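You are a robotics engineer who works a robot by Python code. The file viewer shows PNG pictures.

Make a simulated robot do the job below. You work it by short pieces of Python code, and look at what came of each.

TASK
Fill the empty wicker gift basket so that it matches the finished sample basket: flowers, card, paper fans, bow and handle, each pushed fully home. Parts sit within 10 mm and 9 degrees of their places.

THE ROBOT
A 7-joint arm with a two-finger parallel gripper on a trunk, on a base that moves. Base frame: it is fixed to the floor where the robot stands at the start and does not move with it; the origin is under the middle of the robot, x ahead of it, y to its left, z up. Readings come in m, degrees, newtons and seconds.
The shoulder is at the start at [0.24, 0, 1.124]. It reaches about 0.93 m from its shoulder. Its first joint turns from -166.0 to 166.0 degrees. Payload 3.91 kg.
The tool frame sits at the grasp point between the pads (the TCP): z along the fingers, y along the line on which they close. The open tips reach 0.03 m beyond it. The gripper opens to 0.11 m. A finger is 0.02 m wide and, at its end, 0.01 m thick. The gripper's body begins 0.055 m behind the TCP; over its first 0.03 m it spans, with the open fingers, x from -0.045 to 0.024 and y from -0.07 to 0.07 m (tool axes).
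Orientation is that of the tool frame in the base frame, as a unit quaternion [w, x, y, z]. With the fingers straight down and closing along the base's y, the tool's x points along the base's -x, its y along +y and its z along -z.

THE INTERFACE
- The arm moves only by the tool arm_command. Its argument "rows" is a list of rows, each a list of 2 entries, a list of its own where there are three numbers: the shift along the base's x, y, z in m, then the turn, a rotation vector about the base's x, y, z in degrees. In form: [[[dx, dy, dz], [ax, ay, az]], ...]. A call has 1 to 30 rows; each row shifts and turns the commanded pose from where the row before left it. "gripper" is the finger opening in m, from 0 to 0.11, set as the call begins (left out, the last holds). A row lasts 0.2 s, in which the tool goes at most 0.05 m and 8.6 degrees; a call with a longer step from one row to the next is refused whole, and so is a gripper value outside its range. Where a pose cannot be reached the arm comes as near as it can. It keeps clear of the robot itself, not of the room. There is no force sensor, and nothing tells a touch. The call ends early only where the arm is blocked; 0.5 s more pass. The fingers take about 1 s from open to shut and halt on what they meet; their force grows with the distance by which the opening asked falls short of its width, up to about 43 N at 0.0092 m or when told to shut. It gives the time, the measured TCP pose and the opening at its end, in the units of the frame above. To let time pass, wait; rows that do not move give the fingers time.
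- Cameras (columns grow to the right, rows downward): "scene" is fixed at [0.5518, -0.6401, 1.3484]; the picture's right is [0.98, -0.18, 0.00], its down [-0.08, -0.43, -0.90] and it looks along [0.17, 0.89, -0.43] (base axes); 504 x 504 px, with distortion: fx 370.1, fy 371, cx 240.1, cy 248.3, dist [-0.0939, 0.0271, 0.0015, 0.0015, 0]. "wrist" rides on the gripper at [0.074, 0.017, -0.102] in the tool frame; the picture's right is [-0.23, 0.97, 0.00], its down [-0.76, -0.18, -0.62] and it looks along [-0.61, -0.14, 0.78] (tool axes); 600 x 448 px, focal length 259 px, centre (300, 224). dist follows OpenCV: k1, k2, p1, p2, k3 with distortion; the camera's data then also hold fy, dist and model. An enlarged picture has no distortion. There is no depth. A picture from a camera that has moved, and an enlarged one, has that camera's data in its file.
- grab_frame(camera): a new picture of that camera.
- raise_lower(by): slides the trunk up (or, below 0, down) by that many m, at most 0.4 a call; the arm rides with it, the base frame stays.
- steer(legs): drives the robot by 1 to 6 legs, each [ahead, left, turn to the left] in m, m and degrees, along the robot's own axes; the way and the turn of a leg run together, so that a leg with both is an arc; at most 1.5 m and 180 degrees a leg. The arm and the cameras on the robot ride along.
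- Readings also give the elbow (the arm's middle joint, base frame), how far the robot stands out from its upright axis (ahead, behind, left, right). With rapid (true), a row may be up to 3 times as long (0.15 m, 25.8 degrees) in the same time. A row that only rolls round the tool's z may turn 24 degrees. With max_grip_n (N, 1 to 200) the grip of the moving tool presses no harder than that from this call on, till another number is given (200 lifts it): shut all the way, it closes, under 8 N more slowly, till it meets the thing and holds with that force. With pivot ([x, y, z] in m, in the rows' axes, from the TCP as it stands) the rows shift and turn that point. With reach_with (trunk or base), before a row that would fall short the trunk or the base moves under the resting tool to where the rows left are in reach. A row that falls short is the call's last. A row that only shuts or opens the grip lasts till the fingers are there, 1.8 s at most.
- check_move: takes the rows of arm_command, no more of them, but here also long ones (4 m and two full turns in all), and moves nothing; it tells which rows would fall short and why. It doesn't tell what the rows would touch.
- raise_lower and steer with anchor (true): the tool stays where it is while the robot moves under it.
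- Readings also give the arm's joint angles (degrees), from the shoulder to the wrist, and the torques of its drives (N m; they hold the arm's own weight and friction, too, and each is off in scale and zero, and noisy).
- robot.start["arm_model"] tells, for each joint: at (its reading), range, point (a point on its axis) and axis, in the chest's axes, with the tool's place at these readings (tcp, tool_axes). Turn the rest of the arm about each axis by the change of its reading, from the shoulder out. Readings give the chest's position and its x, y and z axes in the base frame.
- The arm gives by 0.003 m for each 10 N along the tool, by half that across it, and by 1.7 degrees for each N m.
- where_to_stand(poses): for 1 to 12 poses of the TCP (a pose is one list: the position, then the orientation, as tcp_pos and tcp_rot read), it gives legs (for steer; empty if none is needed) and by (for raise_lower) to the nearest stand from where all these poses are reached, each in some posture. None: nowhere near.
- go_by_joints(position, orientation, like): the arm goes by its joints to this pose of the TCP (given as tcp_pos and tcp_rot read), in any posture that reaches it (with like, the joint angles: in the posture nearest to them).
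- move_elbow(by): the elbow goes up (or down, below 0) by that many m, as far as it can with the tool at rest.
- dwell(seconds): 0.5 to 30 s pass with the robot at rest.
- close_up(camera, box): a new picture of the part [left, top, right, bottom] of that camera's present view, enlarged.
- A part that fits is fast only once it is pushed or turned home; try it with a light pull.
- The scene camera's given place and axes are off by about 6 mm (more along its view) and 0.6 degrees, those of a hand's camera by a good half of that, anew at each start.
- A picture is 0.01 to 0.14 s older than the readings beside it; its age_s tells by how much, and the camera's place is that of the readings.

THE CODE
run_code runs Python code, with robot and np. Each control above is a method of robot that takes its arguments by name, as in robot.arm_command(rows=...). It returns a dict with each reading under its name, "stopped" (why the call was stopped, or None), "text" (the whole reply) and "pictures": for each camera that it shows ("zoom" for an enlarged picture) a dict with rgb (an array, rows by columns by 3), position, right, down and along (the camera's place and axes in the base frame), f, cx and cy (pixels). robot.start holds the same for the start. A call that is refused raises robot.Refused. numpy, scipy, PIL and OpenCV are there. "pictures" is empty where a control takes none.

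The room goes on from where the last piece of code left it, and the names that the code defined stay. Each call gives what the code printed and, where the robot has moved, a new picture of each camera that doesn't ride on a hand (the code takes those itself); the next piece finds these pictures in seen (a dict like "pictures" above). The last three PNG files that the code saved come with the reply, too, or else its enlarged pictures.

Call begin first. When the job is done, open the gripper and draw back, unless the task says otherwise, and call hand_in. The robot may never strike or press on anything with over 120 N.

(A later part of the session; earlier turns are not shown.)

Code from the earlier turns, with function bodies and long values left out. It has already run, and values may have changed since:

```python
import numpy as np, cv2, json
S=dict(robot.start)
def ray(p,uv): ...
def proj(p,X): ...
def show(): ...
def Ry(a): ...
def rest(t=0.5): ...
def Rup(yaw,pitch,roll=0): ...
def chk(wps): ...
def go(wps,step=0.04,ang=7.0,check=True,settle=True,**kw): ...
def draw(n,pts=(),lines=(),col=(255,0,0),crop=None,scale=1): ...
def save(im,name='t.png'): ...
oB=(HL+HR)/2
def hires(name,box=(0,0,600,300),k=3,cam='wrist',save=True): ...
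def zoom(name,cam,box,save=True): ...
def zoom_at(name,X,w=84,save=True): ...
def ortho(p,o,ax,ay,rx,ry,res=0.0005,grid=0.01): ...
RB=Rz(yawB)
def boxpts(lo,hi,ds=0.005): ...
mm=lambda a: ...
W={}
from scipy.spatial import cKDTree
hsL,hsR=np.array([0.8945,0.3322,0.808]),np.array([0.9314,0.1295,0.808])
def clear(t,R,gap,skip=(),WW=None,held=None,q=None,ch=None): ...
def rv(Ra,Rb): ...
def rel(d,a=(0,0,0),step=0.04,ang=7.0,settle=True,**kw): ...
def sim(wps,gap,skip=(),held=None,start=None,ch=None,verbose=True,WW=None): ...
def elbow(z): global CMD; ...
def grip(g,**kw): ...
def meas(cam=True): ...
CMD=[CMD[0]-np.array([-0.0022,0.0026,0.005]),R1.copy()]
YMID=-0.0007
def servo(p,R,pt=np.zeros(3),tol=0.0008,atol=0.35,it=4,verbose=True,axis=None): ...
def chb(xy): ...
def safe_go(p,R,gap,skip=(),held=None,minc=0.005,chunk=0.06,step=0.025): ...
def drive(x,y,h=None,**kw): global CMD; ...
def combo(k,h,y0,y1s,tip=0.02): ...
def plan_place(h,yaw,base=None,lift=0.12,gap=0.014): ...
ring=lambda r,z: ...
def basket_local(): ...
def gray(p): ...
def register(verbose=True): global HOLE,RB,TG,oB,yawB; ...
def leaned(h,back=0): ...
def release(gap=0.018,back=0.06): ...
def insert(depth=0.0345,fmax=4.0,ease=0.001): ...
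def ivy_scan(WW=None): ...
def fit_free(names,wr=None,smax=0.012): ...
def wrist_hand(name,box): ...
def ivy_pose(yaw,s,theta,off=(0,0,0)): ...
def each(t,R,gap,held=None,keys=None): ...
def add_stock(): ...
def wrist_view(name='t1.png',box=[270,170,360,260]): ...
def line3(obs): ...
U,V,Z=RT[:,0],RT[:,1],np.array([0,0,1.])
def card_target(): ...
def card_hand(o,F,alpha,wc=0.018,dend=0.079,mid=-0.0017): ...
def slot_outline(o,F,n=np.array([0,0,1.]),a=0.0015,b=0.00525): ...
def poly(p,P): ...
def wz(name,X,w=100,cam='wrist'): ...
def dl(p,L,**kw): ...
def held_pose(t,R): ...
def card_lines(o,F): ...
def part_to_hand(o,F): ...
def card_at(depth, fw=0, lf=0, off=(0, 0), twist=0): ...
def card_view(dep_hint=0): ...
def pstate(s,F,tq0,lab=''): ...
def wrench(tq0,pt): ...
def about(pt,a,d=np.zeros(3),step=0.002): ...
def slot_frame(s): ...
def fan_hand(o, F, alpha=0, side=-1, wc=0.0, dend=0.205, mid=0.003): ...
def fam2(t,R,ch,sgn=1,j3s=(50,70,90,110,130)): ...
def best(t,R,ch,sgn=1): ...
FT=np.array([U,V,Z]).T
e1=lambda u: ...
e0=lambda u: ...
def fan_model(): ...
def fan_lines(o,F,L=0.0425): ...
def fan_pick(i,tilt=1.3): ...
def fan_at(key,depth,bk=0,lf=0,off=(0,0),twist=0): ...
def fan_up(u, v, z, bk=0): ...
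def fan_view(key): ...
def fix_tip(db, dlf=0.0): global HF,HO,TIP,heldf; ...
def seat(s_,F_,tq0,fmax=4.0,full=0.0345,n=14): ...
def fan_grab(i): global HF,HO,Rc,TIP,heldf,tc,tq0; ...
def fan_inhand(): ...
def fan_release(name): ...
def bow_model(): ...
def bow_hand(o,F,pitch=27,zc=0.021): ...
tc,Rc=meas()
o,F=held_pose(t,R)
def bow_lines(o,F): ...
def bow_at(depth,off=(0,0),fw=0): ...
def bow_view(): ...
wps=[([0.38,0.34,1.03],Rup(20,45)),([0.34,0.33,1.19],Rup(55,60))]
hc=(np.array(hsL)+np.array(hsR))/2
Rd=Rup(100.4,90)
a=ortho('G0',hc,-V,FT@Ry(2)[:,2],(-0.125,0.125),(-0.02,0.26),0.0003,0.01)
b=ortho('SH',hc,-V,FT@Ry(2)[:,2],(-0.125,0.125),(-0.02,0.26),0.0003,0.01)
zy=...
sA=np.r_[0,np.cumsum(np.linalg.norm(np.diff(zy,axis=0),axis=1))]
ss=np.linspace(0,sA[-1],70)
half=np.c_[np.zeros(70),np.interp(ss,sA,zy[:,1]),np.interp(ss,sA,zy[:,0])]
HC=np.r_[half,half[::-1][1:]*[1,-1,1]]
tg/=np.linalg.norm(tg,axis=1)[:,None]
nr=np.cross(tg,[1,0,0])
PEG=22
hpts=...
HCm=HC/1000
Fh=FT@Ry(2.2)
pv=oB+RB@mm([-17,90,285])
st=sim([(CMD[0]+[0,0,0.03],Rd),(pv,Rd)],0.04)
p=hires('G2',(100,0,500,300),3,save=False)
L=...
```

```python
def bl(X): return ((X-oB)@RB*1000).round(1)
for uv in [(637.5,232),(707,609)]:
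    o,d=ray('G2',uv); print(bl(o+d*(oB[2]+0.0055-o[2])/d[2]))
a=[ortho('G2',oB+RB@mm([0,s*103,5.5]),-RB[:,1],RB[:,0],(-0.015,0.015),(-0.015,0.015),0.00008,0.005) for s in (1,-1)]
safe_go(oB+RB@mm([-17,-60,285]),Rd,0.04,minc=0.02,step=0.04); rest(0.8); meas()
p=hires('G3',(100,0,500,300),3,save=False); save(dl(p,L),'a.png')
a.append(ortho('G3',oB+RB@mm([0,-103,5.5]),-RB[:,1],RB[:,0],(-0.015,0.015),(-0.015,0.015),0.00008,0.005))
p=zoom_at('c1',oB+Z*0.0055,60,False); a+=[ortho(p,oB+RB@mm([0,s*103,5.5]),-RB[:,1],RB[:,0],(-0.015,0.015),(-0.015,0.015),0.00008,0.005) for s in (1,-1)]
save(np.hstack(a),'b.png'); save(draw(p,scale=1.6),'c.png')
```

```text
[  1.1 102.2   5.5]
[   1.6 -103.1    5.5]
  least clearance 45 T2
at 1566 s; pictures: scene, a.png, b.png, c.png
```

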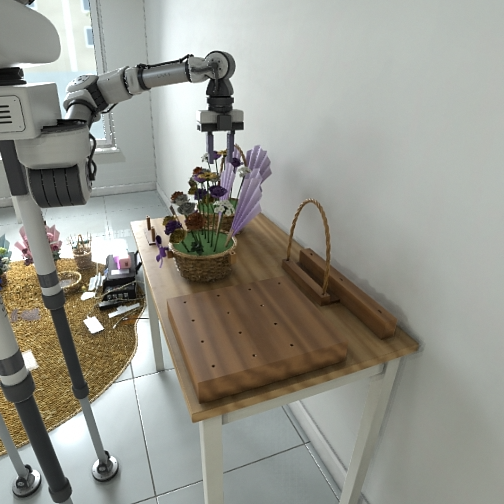

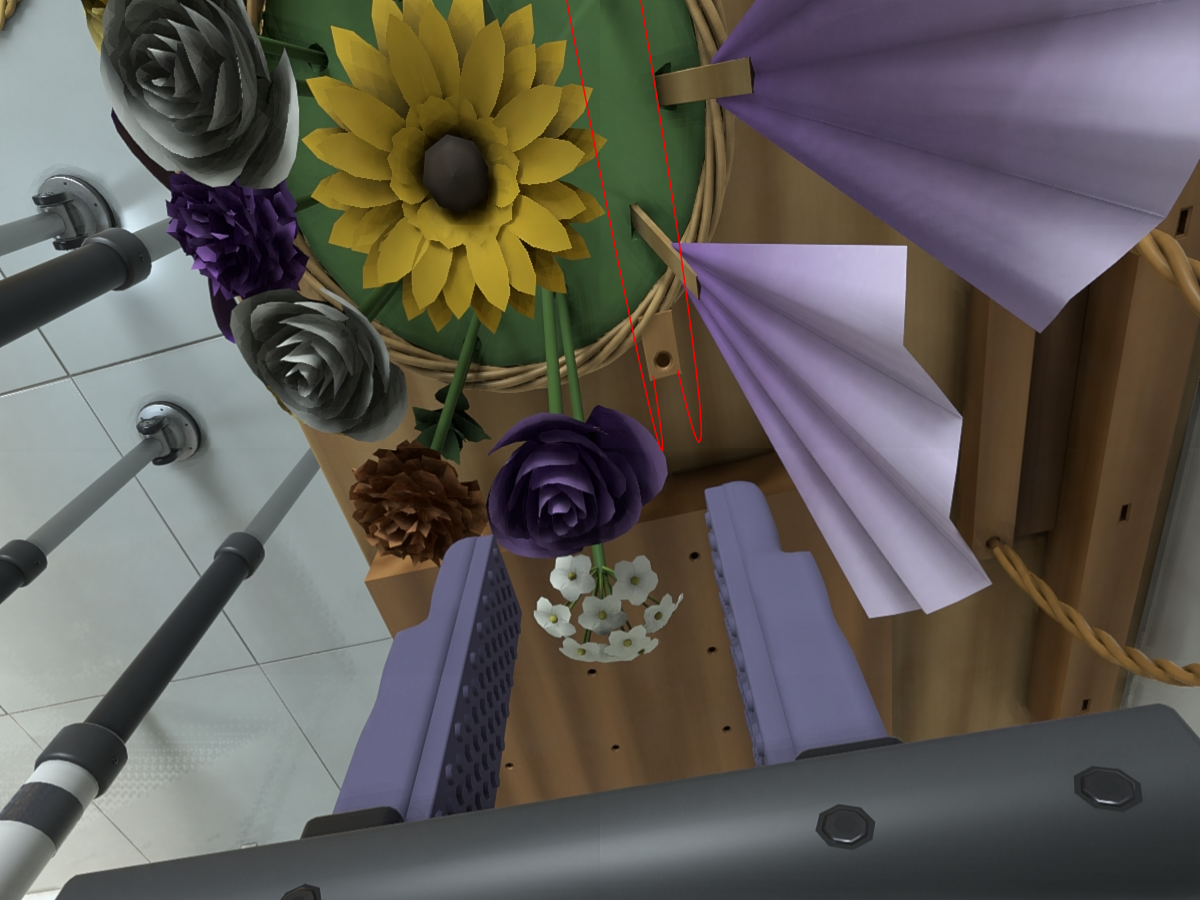

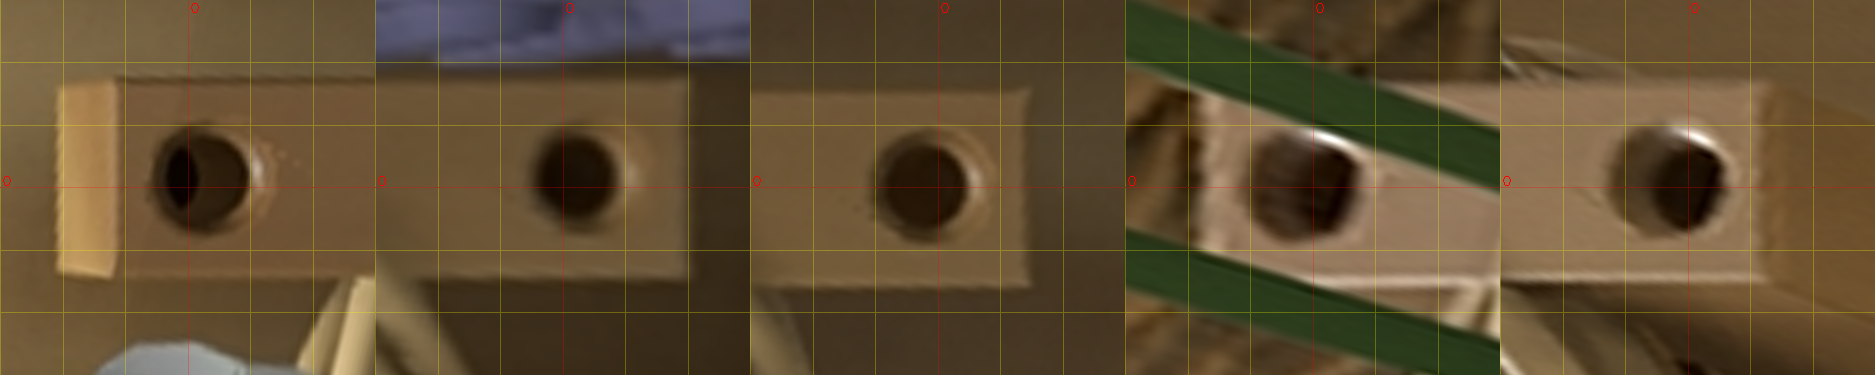

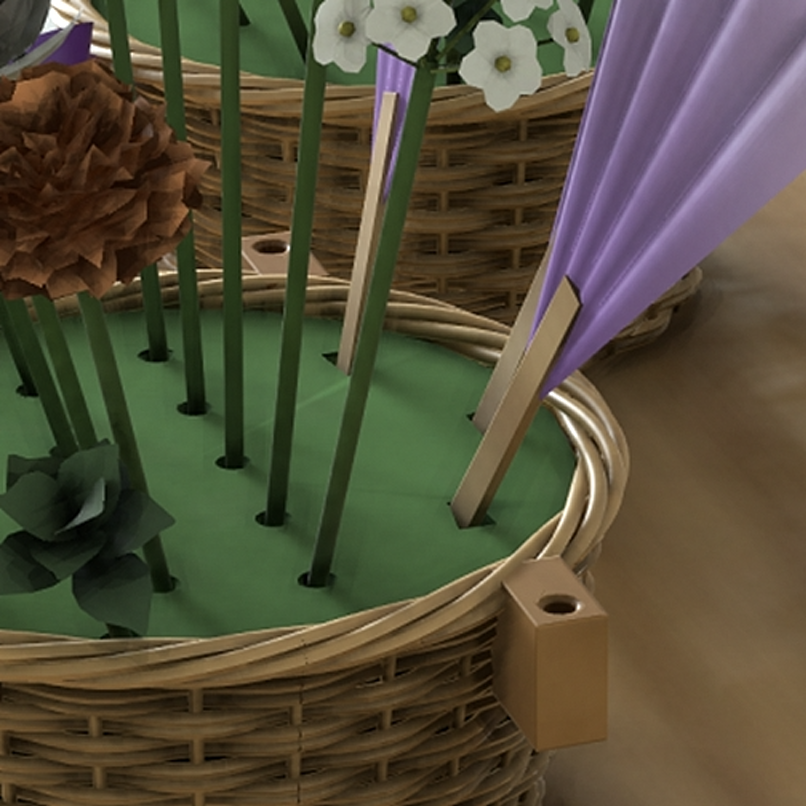

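```python
def handle_hand(o,F,zc=0.020):
    R=np.array([F[:,1],F[:,0],-F[:,2]]).T; return o+F[:,2]*0.2265-R[:,2]*zc-R[:,1]*YMID,R
def handle_lines(o,F,peg=None):
    peg=(peg or PEG)/1000; L=[]
    for dx in (-0.0058,0.0058): L+=[(o+F@(a+[dx,0,0]),o+F@(b+[dx,0,0])) for a,b in zip(HCm[:-3:3],HCm[3::3])]
    for s in (-1,1):
        for dx in (-0.003,0.003): L.append((o+F@[dx,s*0.103,0.008],o+F@[dx,s*0.103,-peg]))
        L.append((o+F@[-0.003,s*0.103,-peg],o+F@[0.003,s*0.103,-peg]))
    return L
hc0=hc.copy(); Fh=FT@Ry(2.2); oh=hc-Z*0.012+Fh[:,2]*0.012
pg,Rg=handle_hand(oh,Fh)
grip(0.036)
safe_go([0.80,0.27,1.16],Rd,0.036,minc=0.02,step=0.04)
safe_go(pg+Fh[:,2]*0.05,Rg,0.036,minc=0.015,step=0.04)
go([(pg+Fh[:,2]*0.022,Rg)],step=0.012); servo(pg+Fh[:,2]*0.022,Rg); rest(0.5); t,R=meas(); show()
p=zoom('h0','wrist',[200,0,400,280],False); save(np.hstack([p['rgb'],dl(p,handle_lines(oh,Fh))]),'a.png')
p1=zoom_at('c1',oh+Z*0.13,125,False); save(np.hstack([draw(p1,scale=1.5),dl(p1,handle_lines(oh,Fh),scale=1.5)]),'b.png')
```

```text
least clearance 42 fanR
  least clearance 38 handle
  servo 1 [ 0.6 -0.2  0.4] [-0.16 -0.23 -0.21]
t 1575.9 tcp [0.9239, 0.2317, 1.0762] [-0.015, 0.639, 0.769, -0.015] gap 0.0366 q [-48.7, 105.7, 91.6, 72.6, -106.7, -95.2, 56.1] elbow [0.5895, 0.3426, 1.253] base [0.0974, 0.0987, 1.0] trunk [-0.672, 0.011] stopped None
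at 1576 s; pictures: scene, a.png, b.png
```

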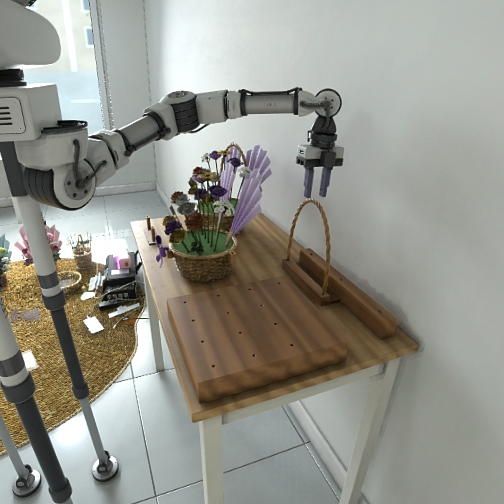

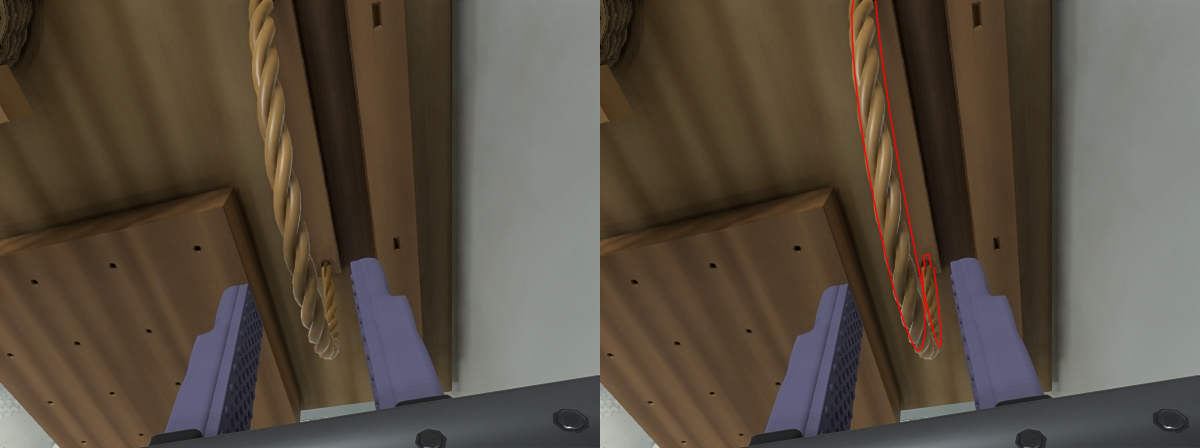

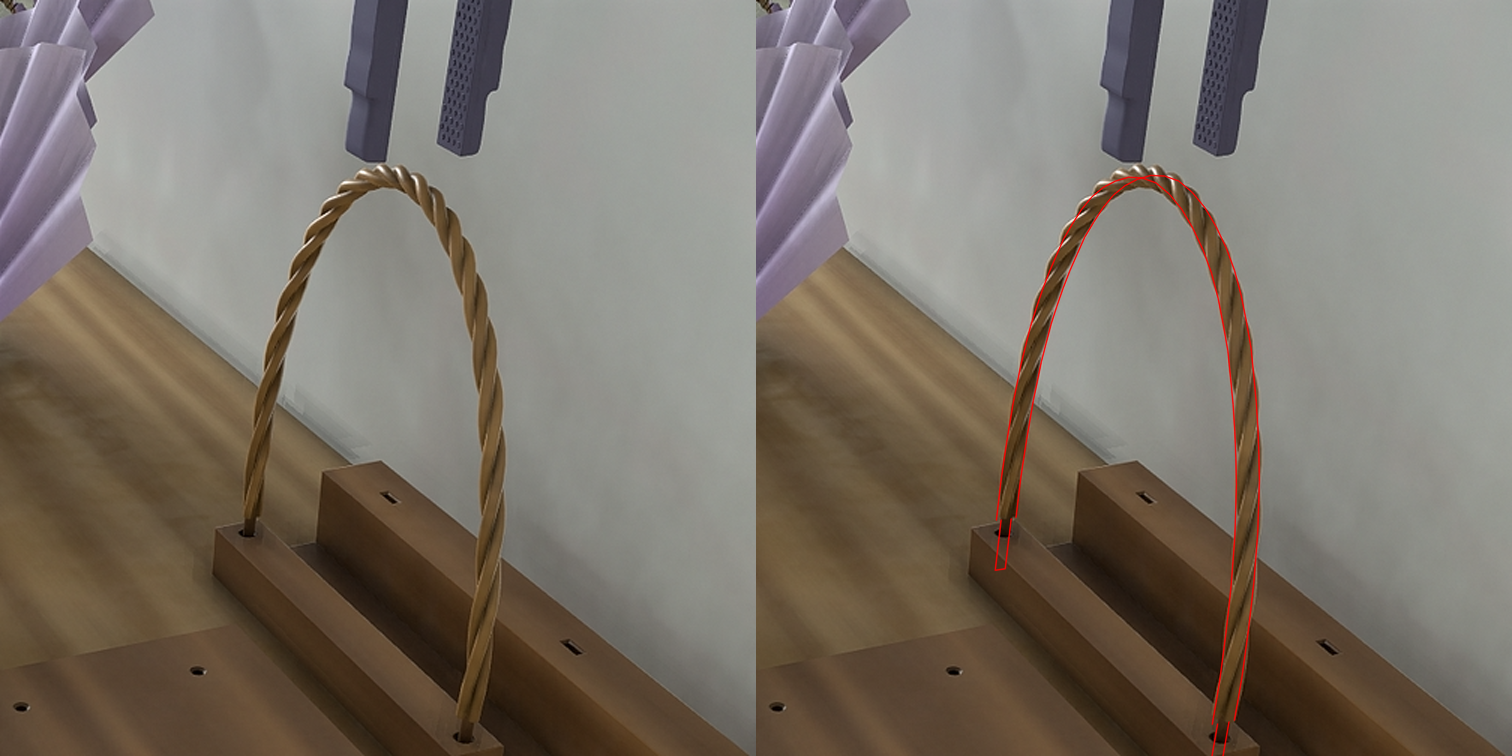

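```python
Fh=FT@Ry(1.7); oh=hc-Z*0.012+Fh[:,2]*0.012; pg,Rg=handle_hand(oh,Fh)
go([(pg,Rg)],step=0.008); servo(pg,Rg); rest(0.5); tq0=np.array(S['joint torques'])
grip(0.017); rest(0.3); print(S['finger_gap'],wrench(tq0,np.zeros(3)).round(2))
grip(0.0,max_grip_n=40); rest(1.5); print(S['finger_gap'],wrench(tq0,np.zeros(3)).round(2)); tc,Rc=meas()
HO=Rc.T@(oh-tc); HF=Rc.T@Fh
rel(Fh[:,2]*0.008,step=0.004); t,R=meas(); print(S['finger_gap'],wrench(tq0,np.zeros(3)).round(2))
o,F=held_pose(t,R)
p=zoom('h0','wrist',[200,0,400,280],False); save(np.hstack([p['rgb'],dl(p,handle_lines(o,F))]),'a.png')
p1=zoom_at('c1',oh+Z*0.12,125,False); save(np.hstack([draw(p1,scale=1.5),dl(p1,handle_lines(o,F),scale=1.5)]),'b.png')
```

```text
servo 4 [ 0.1 -0.5  0.5] [ 0.04 -0.19 -0.29]
Traceback (most recent call last):
  File "code197", line 3, in <module>
    grip(0.017); rest(0.3); print(S['finger_gap'],wrench(tq0,np.zeros(3)).round(2))
                 ~~~~^^^^^
  File "code7", line 10, in rest
    def rest(t=0.5): return upd(robot.dwell(seconds=t))
                                ~~~~~~~~~~~^^^^^^^^^^^
Refused: 0.3 is not a number from 0.5 to 30
at 1583 s; pictures: scene
```

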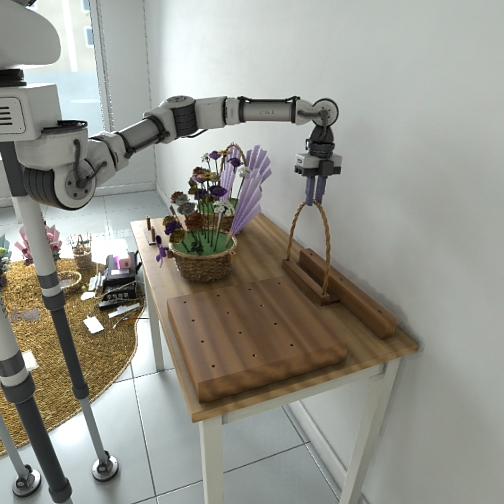

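```python
rest(0.5); print(S['finger_gap'],wrench(tq0,np.zeros(3)).round(2))
grip(0.0,max_grip_n=40); rest(1.5); print(S['finger_gap'],wrench(tq0,np.zeros(3)).round(2)); tc,Rc=meas()
HO=Rc.T@(oh-tc); HF=Rc.T@Fh
rel(Fh[:,2]*0.008,step=0.004); t,R=meas(); print(S['finger_gap'],wrench(tq0,np.zeros(3)).round(2))
o,F=held_pose(t,R)
p=zoom('h0','wrist',[200,0,400,280],False); save(np.hstack([p['rgb'],dl(p,handle_lines(o,F))]),'a.png')
p1=zoom_at('c1',oh+Z*0.12,125,False); save(np.hstack([draw(p1,scale=1.5),dl(p1,handle_lines(o,F),scale=1.5)]),'b.png')
```

```text
0.0173 [-0.   -0.13 -0.16  0.02  0.01 -0.01]
0.0098 [ 0.02 -0.03 -0.06  0.01  0.02 -0.  ]
0.0098 [ 0.11 -0.11  0.06 -0.01  0.02 -0.02]
at 1588 s; pictures: scene, a.png, b.png
```

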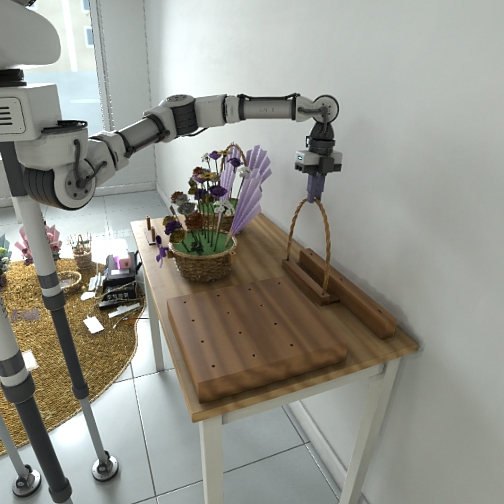

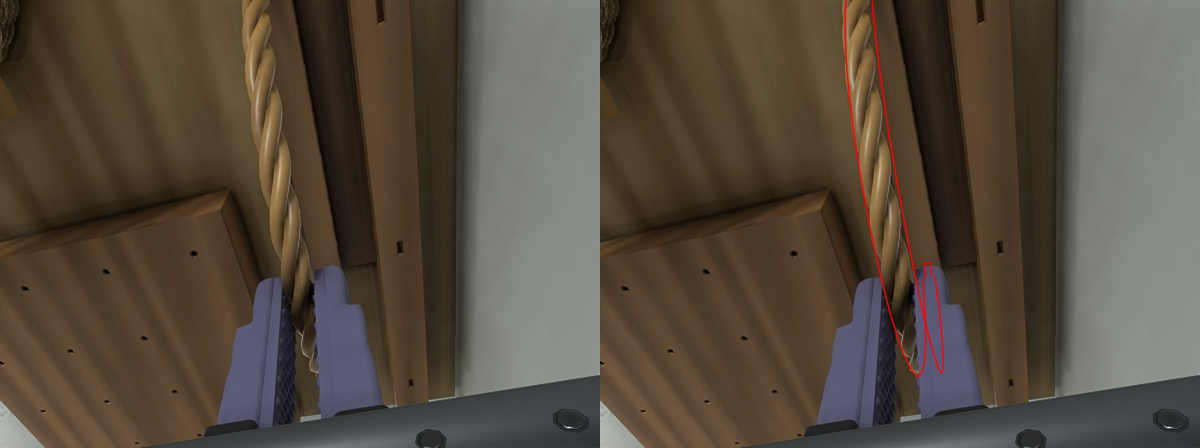

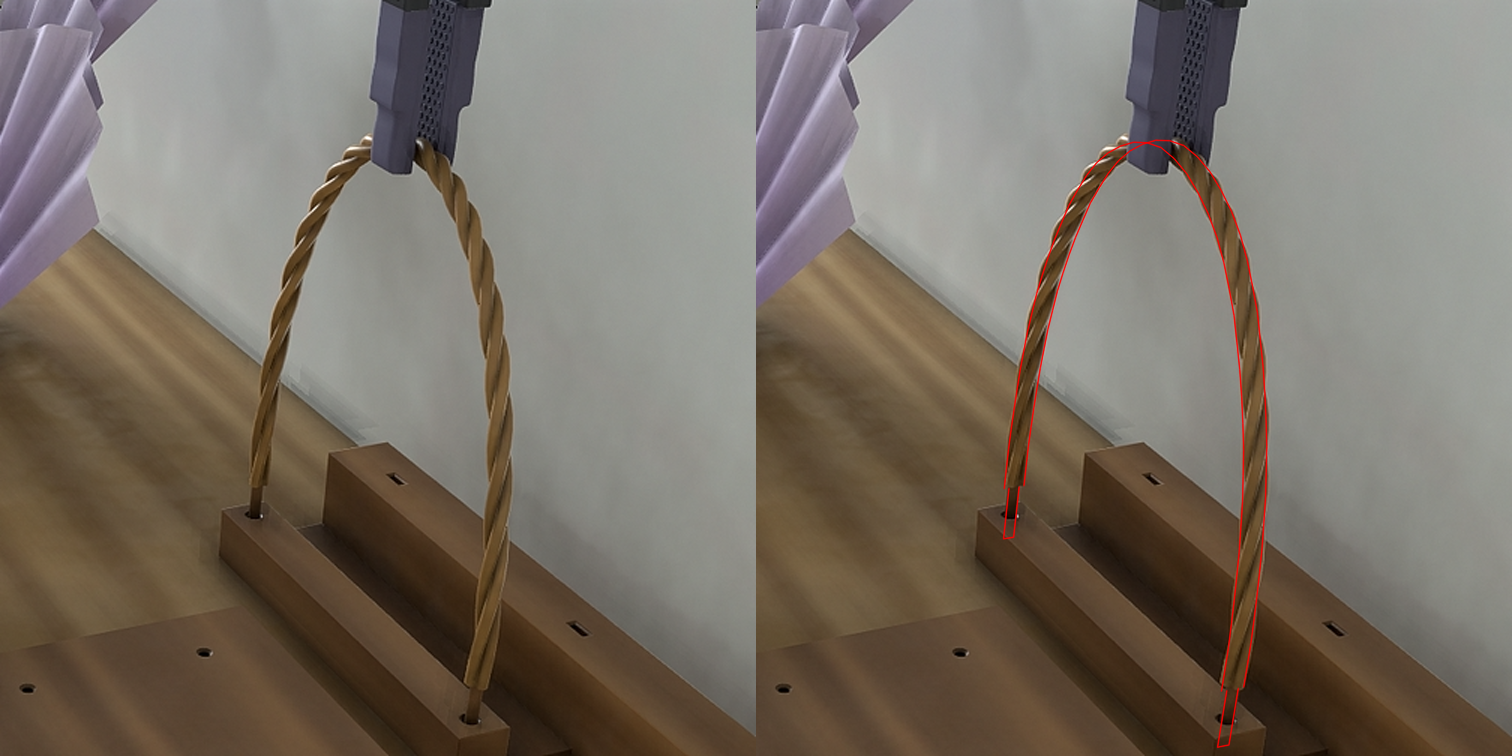

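```python
rel(Z*0.045+U*0.0005,step=0.008); rest(1.0); t,R=meas(); print(S['finger_gap'],wrench(tq0,np.zeros(3)).round(2))
del W['handle']
def peg_views(tag=''):
    t,R=meas(); o,F=held_pose(t,R); ims=[]
    for s in (1,-1):
        c=o+F@[0,s*0.103,0]; p=zoom_at('pv%d'%s,c-F[:,2]*0.005,42,False); p['hand']=(t,R)
        _,d=ray(p,proj(p,c)[0]); ax=np.cross(d,F[:,2]); ax/=np.linalg.norm(ax)
        ims.append(ortho(p,c,ax,F[:,2],(-0.025,0.025),(-0.04,0.025),0.0001,0.005)); print(s,'image right in handle frame',(ax@F).round(2))
    save(np.hstack(ims),'a.png'); return o,F
o,F=peg_views()
p=zoom('h1','wrist',[200,0,400,280],False); save(np.hstack([p['rgb'],dl(p,handle_lines(o,F))]),'b.png')
```

```text
0.0098 [ 0.37  0.1  -0.36 -0.02  0.07  0.03]
1 image right in handle frame [ 0.86 -0.51 -0.  ]
-1 image right in handle frame [ 0.79 -0.61 -0.  ]
at 1591 s; pictures: scene, a.png, b.png
```

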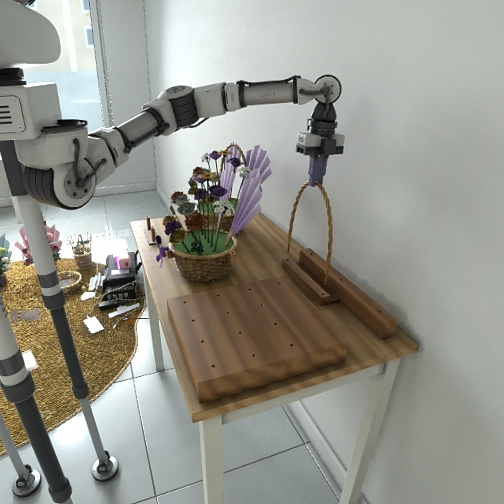

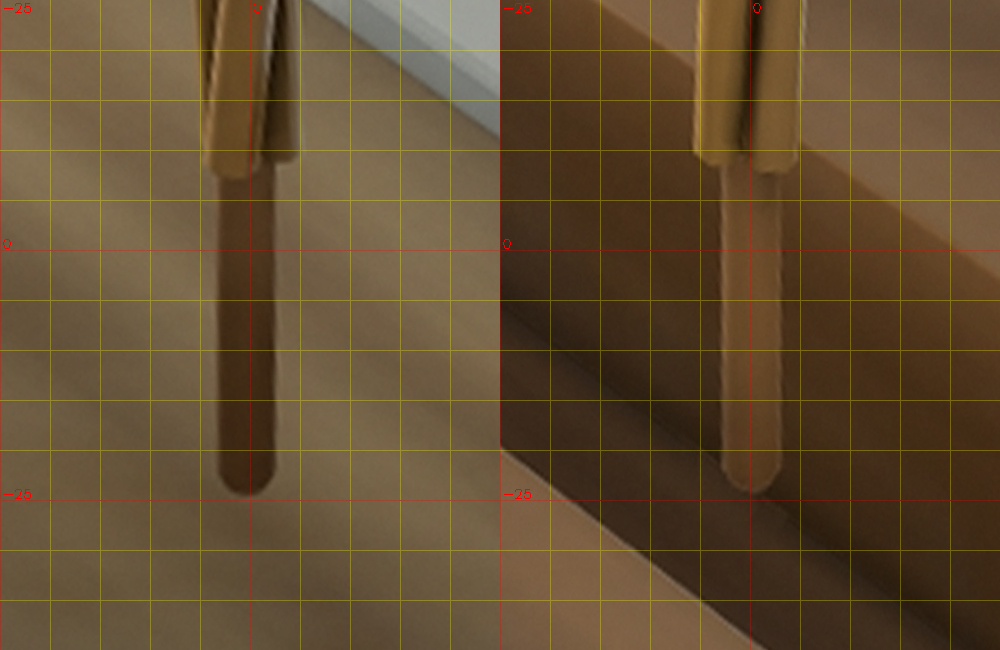

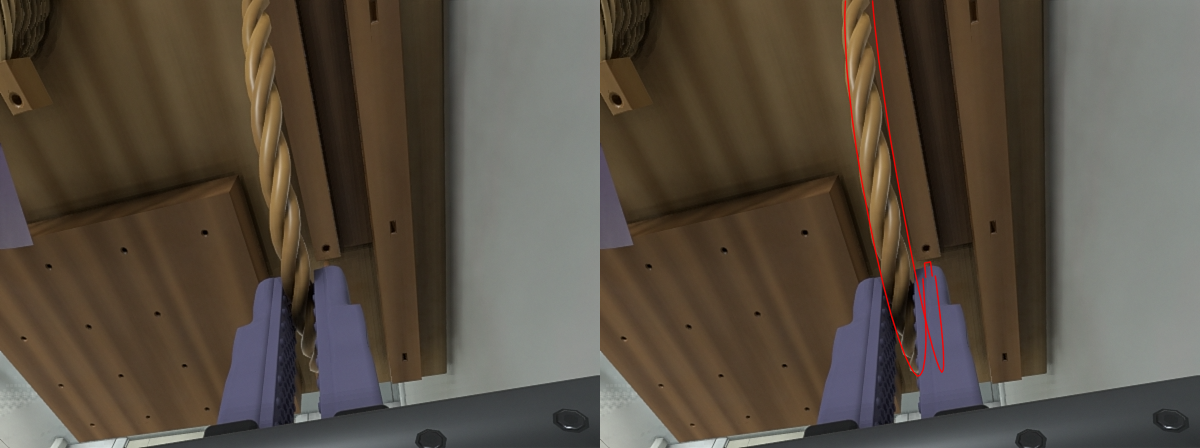

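```python
PEG=24.2
hpts=np.vstack([HC+5.8*(np.cos(a)*np.array([1,0,0])+np.sin(a)*nr) for a in np.linspace(0,2*np.pi,8,endpoint=False)]+[boxpts([-2.5,s*103-2.5,-PEG],[2.5,s*103+2.5,8],2.5) for s in (-1,1)])/1000
heldh=HO+hpts@HF.T; TIP=HO-HF[:,2]*PEG/1000
for k in ['T0','T1','T2','T3','T4']: print(k,bl(W[k]).max(0))
HS=np.array([0.0003,-0.0002,0.006])
def handle_at(x,y,z,bk):   # mid-point of the tips in the basket frame, mm; lean back
    F=RB@Ry(bk); return part_to_hand(oB+RB@mm([x,y,z])+F[:,2]*PEG/1000,F)
keys=['T0','T1','T2','T3','T4','fanL','fanM','fanR','basket']
trees={k:cKDTree(W[k]) for k in keys}
def hclear(p_,R_):
    P=p_+heldh@R_.T; return min((trees[k].query(P)[0].min(),k) for k in keys)
for x in (-18,-14,-10):
    for bk in (10,12,14,16):
        print(x,bk,(lambda c:(round(c[0]*1000,1),c[1]))(min(hclear(*handle_at(x,y,25,bk)) for y in range(-285,1,8))),end='; ')
    print()
for x,z,bk in [(-8,22,10),(0,18,7),(0,12,6),(0,6,5),(0,0,4),(0,-6,3),(0,-12,2),(0,-18,1.5)]:
    print(x,z,bk,each(*handle_at(x,0,z,bk),0.0098,heldh,keys))
```

```text
T0 [-13.6 165.3 183. ]
T1 [-11.  103.9 202.3]
T2 [ -7.7  30.  210.5]
T3 [ -7.5 -28.6 202.2]
T4 [-10.1 -60.1 183. ]
-18 10 (np.float64(10.6), 'T4'); -18 12 (np.float64(15.2), 'T4'); -18 14 (np.float64(15.9), 'basket'); -18 16 (np.float64(12.6), 'fanR'); 
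-14 10 (np.float64(14.5), 'T4'); -14 12 (np.float64(15.2), 'fanR'); -14 14 (np.float64(14.1), 'fanR'); -14 16 (np.float64(8.8), 'fanR'); 
-10 10 (np.float64(11.7), 'fanL'); -10 12 (np.float64(11.4), 'fanR'); -10 14 (np.float64(10.2), 'fanR'); -10 16 (np.float64(5.0), 'fanL'); 
-8 22 10 {'fanL': (50, 17), 'fanR': (50, 17), 'basket': (50, 16)}
0 18 7 {'fanL': (50, 12), 'fanR': (50, 13), 'basket': (50, 12)}
0 12 6 {'fanL': (50, 13), 'fanR': (50, 13), 'basket': (50, 6)}
0 6 5 {'T3': (50, 18), 'fanL': (50, 14), 'fanR': (50, 14), 'basket': (50, 1)}
0 0 4 {'T1': (50, 18), 'T3': (50, 15), 'fanL': (50, 15), 'fanR': (50, 15), 'basket': (50, 1)}
0 -6 3 {'T1': (50, 15), 'T3': (50, 12), 'fanL': (50, 16), 'fanR': (50, 16), 'basket': (50, 2)}
0 -12 2 {'T1': (50, 12), 'T2': (19, 27), 'T3': (50, 9), 'fanL': (50, 17), 'fanR': (50, 17), 'basket': (50, 1)}
0 -18 1.5 {'T1': (50, 11), 'T2': (13, 21), 'T3': (50, 7), 'fanL': (50, 17), 'fanR': (50, 17), 'basket': (50, 1)}
at 1591 s; pictures: none, as the robot has not moved
```

```python
t,R=meas(); print(bl(t+R@TIP))
x0=bl(t+R@TIP)[0]
wps=[handle_at(x0-10,-186,22,2),handle_at(x0-30,-290,25,3),handle_at(-14.5,-290,25,12),handle_at(-14.5,-150,25,12),handle_at(-14.5,0,25,12),handle_at(0.3,0,16,6),handle_at(0.3,0,-18,1.5)]
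st=sim(wps,0.0098,held=heldh); print(chk(wps))
for w_ in wps[:3]: safe_go(*w_,0.0098,held=heldh,minc=0.012,step=0.02)
show(); o,F=peg_views()
```

```text
[ 191.4 -185.9  -32.9]
  wp 0 ok clear 40 hstand/held margin 13 J6 [ -48.  111.   86.   69. -110. -102.   57.] elbow z 1.29
  wp 1 ok clear 50 None margin 12 J2 [ -39.  112.   87.   71. -113. -102.   46.] elbow z 1.30
  wp 2 ok clear 27 fanR/held margin 11 J2 [ -53.  113.   80.   97. -125. -103.   31.] elbow z 1.30
  wp 3 ok clear 16 fanR/held margin 7 J6 [ -69.  111.   77.   98. -121. -108.   46.] elbow z 1.29
  wp 4 ok clear 16 fanL/held margin 2 J6 [ -80.  108.   78.   89. -113. -113.   66.] elbow z 1.27
  wp 5 ok clear 10 basket/held margin 5 J6 [ -85.  107.   75.   96. -111. -108.   65.] elbow z 1.27
  wp 6 ok clear 1 basket/held margin 8 J6 [ -91.  103.   75.  106. -108. -102.   62.] elbow z 1.25
every row is in reach
  least clearance 43 hstand/held
  least clearance 50 None
  least clearance 27 fanR/held
t 1599.0 tcp [0.7847, 0.1013, 1.1594] [-0.067, 0.636, 0.765, -0.082] gap 0.0098 q [-52.7, 113.7, 80.3, 96.9, -125.3, -102.6, 31.3] elbow [0.559, 0.3451, 1.3062] base [0.0975, 0.0987, 1.0] trunk [-0.672, 0.011] stopped None
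1 image right in handle frame [ 0.89 -0.45  0.  ]
-1 image right in handle frame [ 0.83 -0.56  0.  ]
at 1599 s; pictures: scene, a.png
```

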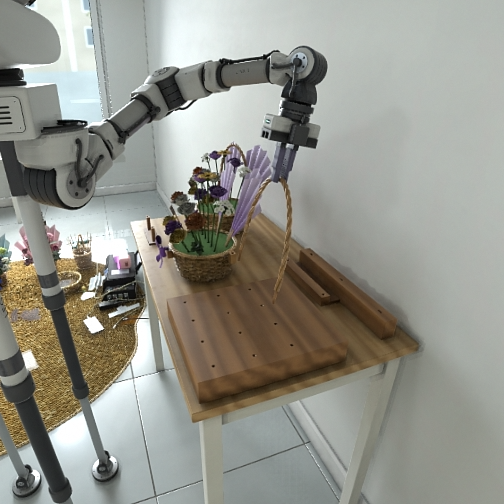

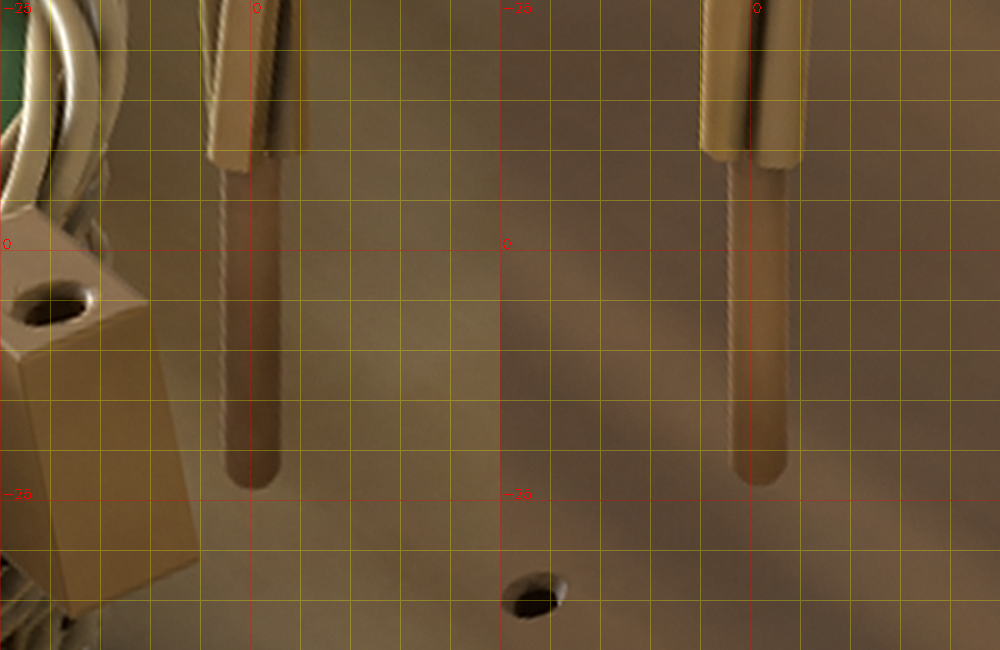

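```python
elbow(S['elbow'][2]+0.025)
servo(*handle_at(-14.5,-290,25,12),pt=TIP,tol=0.0015,it=2)
def slide(y0,y1,n):
    for y in np.linspace(y0,y1,n+1)[1:]:
        rel(RB[:,1]*(y1-y0)/n/1000,step=0.01); t,R=meas(); print(bl(t+R@TIP),(RB.T@rv(R@HF,RB)).round(1),hclear(t,R),S['joint angles'][5],S['joint angles'][1])
        e=np.array([-14.5,y,25])-bl(t+R@TIP)
        if abs(e[0])>2: rel(RB[:,0]*e[0]/1000*0.8)
slide(-290,-170,3)
p=zoom('h1','wrist',[0,0,600,448],False); save(draw(p,scale=1.5),'a.png')
p1=zoom_at('c1',oB+Z*0.11-V*0.05,120,False); save(draw(p1,scale=2),'b.png')
```

```text
t 1600.1 tcp [0.7848, 0.1011, 1.1596] [-0.067, 0.636, 0.765, -0.082] gap 0.0098 q [-53.5, 119.2, 84.9, 97.0, -129.5, -98.0, 34.7] elbow [0.5478, 0.3391, 1.3376] base [0.0974, 0.0987, 1.0] trunk [-0.672, 0.011] stopped None
  servo 0 [-0.3  0.2 -0.4] [0.04 0.1  0.14]
[ -15.6 -249.2   26. ] [-0.  12.  -0.1] (np.float64(0.01942812823037034), 'T4') -103.4 113.7
[ -13.5 -210.9   25.8] [-0.1 11.9 -0.1] (np.float64(0.019362117815271442), 'basket') -105.4 112.1
[ -13.9 -170.3   26.2] [-0.  11.9 -0.1] (np.float64(0.016661142876109127), 'fanR') -106.9 111.3
at 1605 s; pictures: scene, a.png, b.png
```

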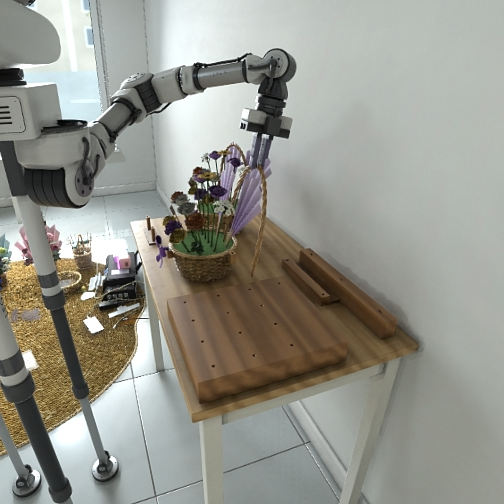

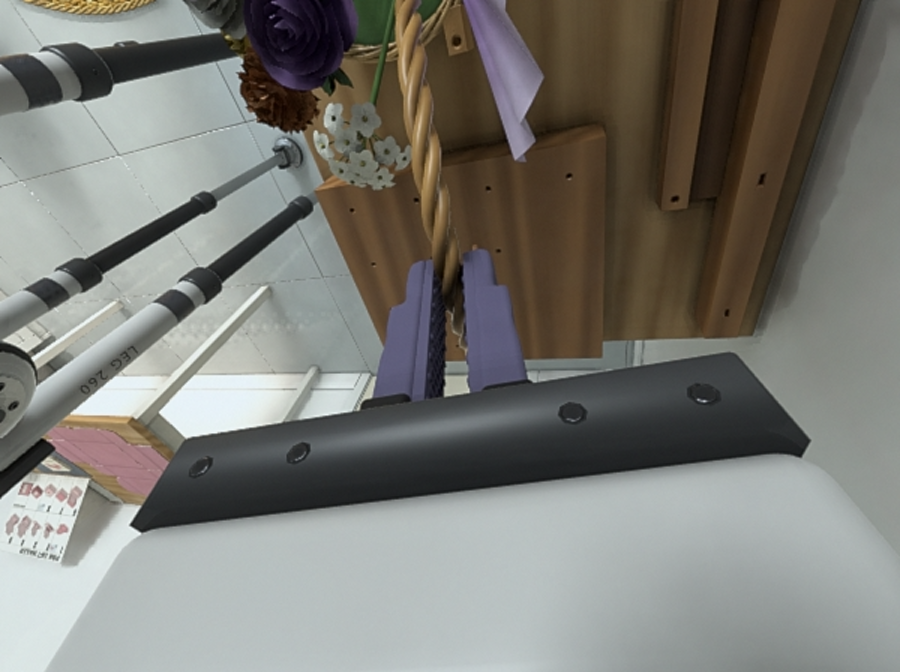

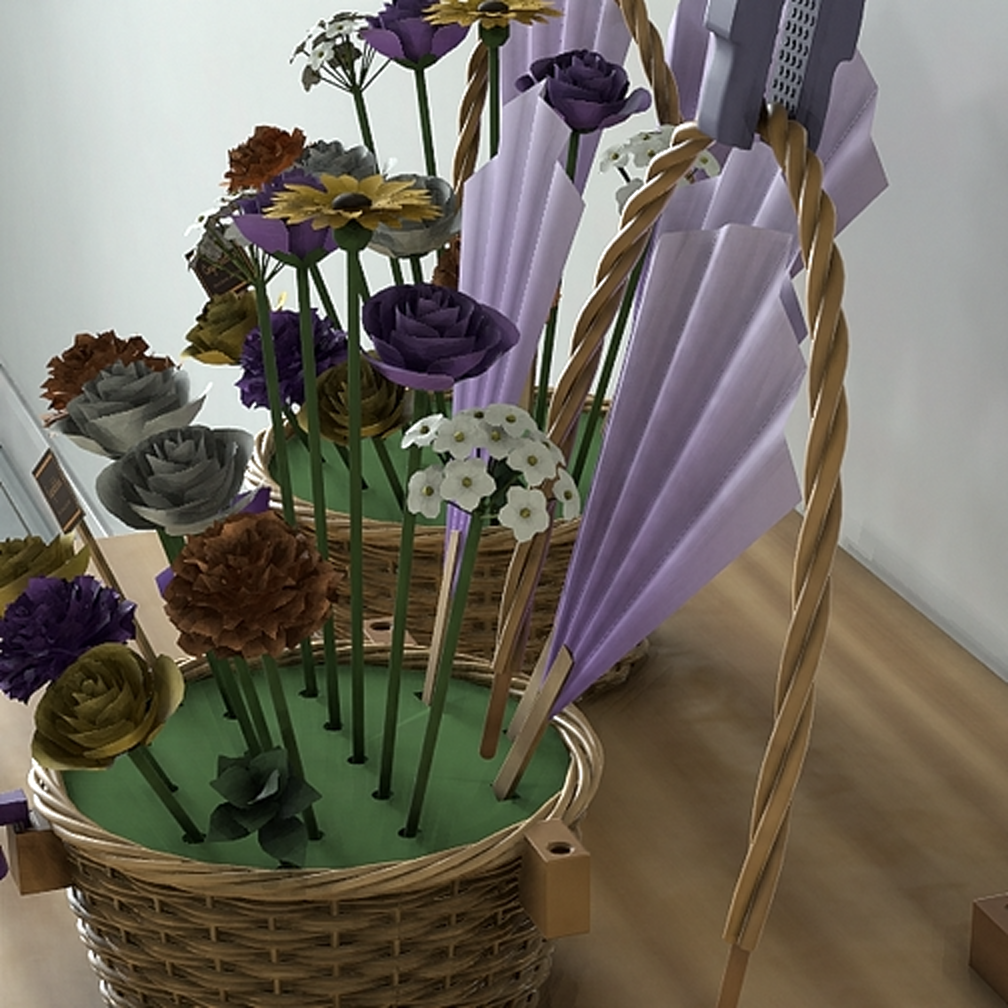

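```python
elbow(S['elbow'][2]+0.025)
slide(-170,0,4)
if S['joint angles'][5]<-110: elbow(S['elbow'][2]+0.02)
safe_go(*handle_at(0.3,0,17,6),0.0098,held=heldh,minc=0.006,step=0.005); servo(*handle_at(0.3,-0.2,13,5),pt=TIP,tol=0.001,it=3); rest(0.5); show()
def circ(c,r,n=24): return np.array([c+RB@[r*np.cos(a),r*np.sin(a),0] for a in np.linspace(0,2*np.pi,n,endpoint=False)])
SOCK=lambda s: oB+RB@(HS+[0,s*0.1028,0])
def handle_view():
    t,R=meas(); o,F=held_pose(t,R); ims=[]
    for s in (1,-1):
        tip=o+F@[0,s*0.103,-PEG/1000]; print('  peg',s,((tip-SOCK(s))@RB*1000).round(1))
        p=zoom_at('pv%d'%s,SOCK(s)+Z*0.012,28,False); a=dl(p,handle_lines(o,F)[-6:]); a=draw(dict(p,rgb=a),(),poly(p,circ(SOCK(s),0.005)),col=(0,255,255)); ims.append(np.vstack([p['rgb'],a]))
    print('  rot',(RB.T@rv(F,RB)).round(2)); save(np.hstack(ims),'a.png')
    p=wz('h2',SOCK(-1),75); a=dl(p,handle_lines(o,F)[-6:]); a=draw(dict(p,rgb=a),(),poly(p,circ(SOCK(-1),0.005)),col=(0,255,255)); save(np.hstack([p['rgb'],a]),'b.png')
handle_view()
```

```text
t 1606.4 tcp [0.7628, 0.2207, 1.1586] [-0.067, 0.636, 0.765, -0.082] gap 0.0098 q [-68.1, 116.7, 82.2, 98.1, -125.8, -102.2, 46.8] elbow [0.4807, 0.3873, 1.3245] base [0.0974, 0.0987, 1.0] trunk [-0.672, 0.011] stopped None
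[ -14.1 -127.2   25.5] [-0.1 12.  -0.1] (np.float64(0.02168184927272749), 'fanR') -106.6 112.6
[-13.6 -84.9  25.7] [-0.  11.9 -0.1] (np.float64(0.02439831679993309), 'T2') -108.2 111.5
[-14.2 -42.3  24.7] [-0.1 12.  -0.2] (np.float64(0.015647349026128736), 'fanL') -109.8 110.6
[-13.9  -0.1  24.2] [-0.1 11.9 -0.1] (np.float64(0.017870306276341685), 'basket') -111.2 110.1
t 1615.0 tcp [0.7323, 0.3862, 1.1602] [-0.067, 0.636, 0.765, -0.082] gap 0.0098 q [-80.7, 112.8, 82.7, 88.9, -117.2, -108.5, 68.5] elbow [0.4198, 0.4246, 1.3003] base [0.0974, 0.0987, 1.0] trunk [-0.672, 0.011] stopped None
  least clearance 11 basket/held
  servo 2 [-0.  -0.7 -0.7] [-0.15 -0.    0.21]
t 1619.0 tcp [0.7146, 0.3843, 1.1527] [-0.03, 0.64, 0.767, -0.033] gap 0.0098 q [-87.7, 112.4, 79.3, 97.8, -115.7, -101.6, 66.6] elbow [0.3792, 0.4303, 1.3002] base [0.0974, 0.0987, 1.0] trunk [-0.672, 0.011] stopped None
  peg 1 [0.5 0.9 7.9]
  peg -1 [-0.2  0.5  7.4]
  rot [ 0.16  4.97 -0.2 ]
at 1619 s; pictures: scene, a.png, b.png
```

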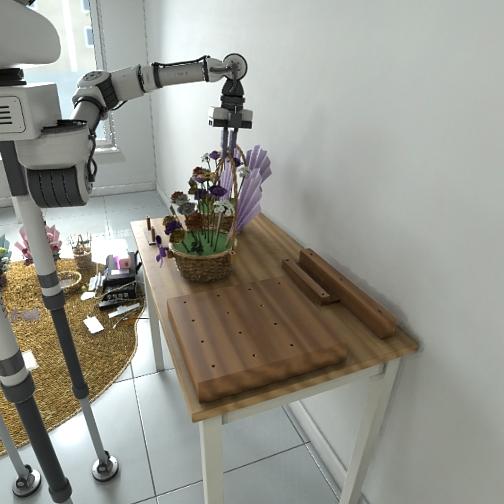

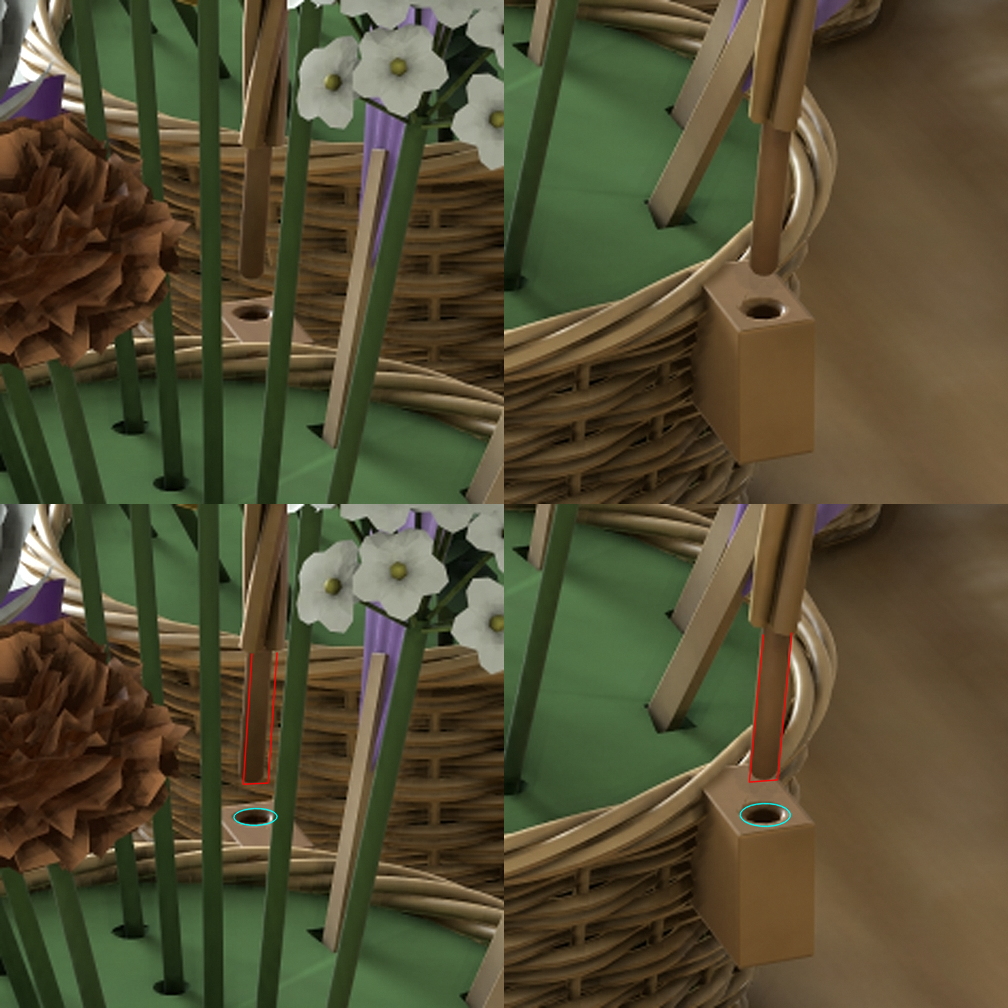

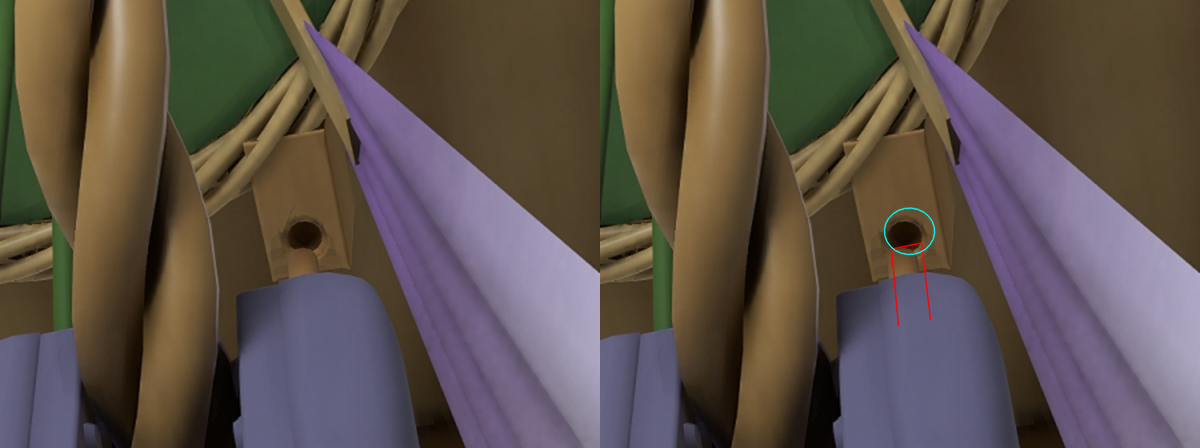

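```python
hm=oB+RB@HS; tq0=np.array(S['joint torques'])
def hstep(dz,da=0,dxy=(0,0)):
    tipc=CMD[0]+CMD[1]@TIP; about(tipc,-RB[:,1]*da,RB@mm([dxy[0],dxy[1],-dz]),step=0.0025); return pstate(hm,RB,tq0)
x,f=hstep(4,1.0,(0.2,0.6))
for dz,da in [(3,0.7),(3,0.6),(3,0.5)]:
    x,f=hstep(dz,da)
    if np.linalg.norm(f)>3: break
handle_view()
```

```text
tip [-0.4  0.7  3.4] rot [-0.1  4.1 -0.2] f [ 0.   0.  -0.4] m [-0.02 -0.01  0.01] lag [-1.2 -0.5 -0.5]
 tip [-0.3  0.6  0.4] rot [ 0.1  3.5 -0.1] f [ 0.1 -0.  -0.2] m [-0.03 -0.   -0.01] lag [-1.3 -0.3 -0.5]
 tip [-1.  -0.3 -2.6] rot [-0.   3.  -0.2] f [ 0.1 -0.  -0.4] m [-0.03  0.    0.03] lag [-0.6  0.5 -0.5]
 tip [-0.1 -1.8 -6.3] rot [-0.1  2.  -0.2] f [ 0.1 -0.2 -0.4] m [-0.02 -0.01  0.01] lag [-1.5  2.1  0.2]
  peg 1 [ 0.3 -1.6 -6.5]
  peg -1 [-0.6 -2.  -6. ]
  rot [-0.11  2.04 -0.24]
at 1624 s; pictures: scene, a.png, b.png
```

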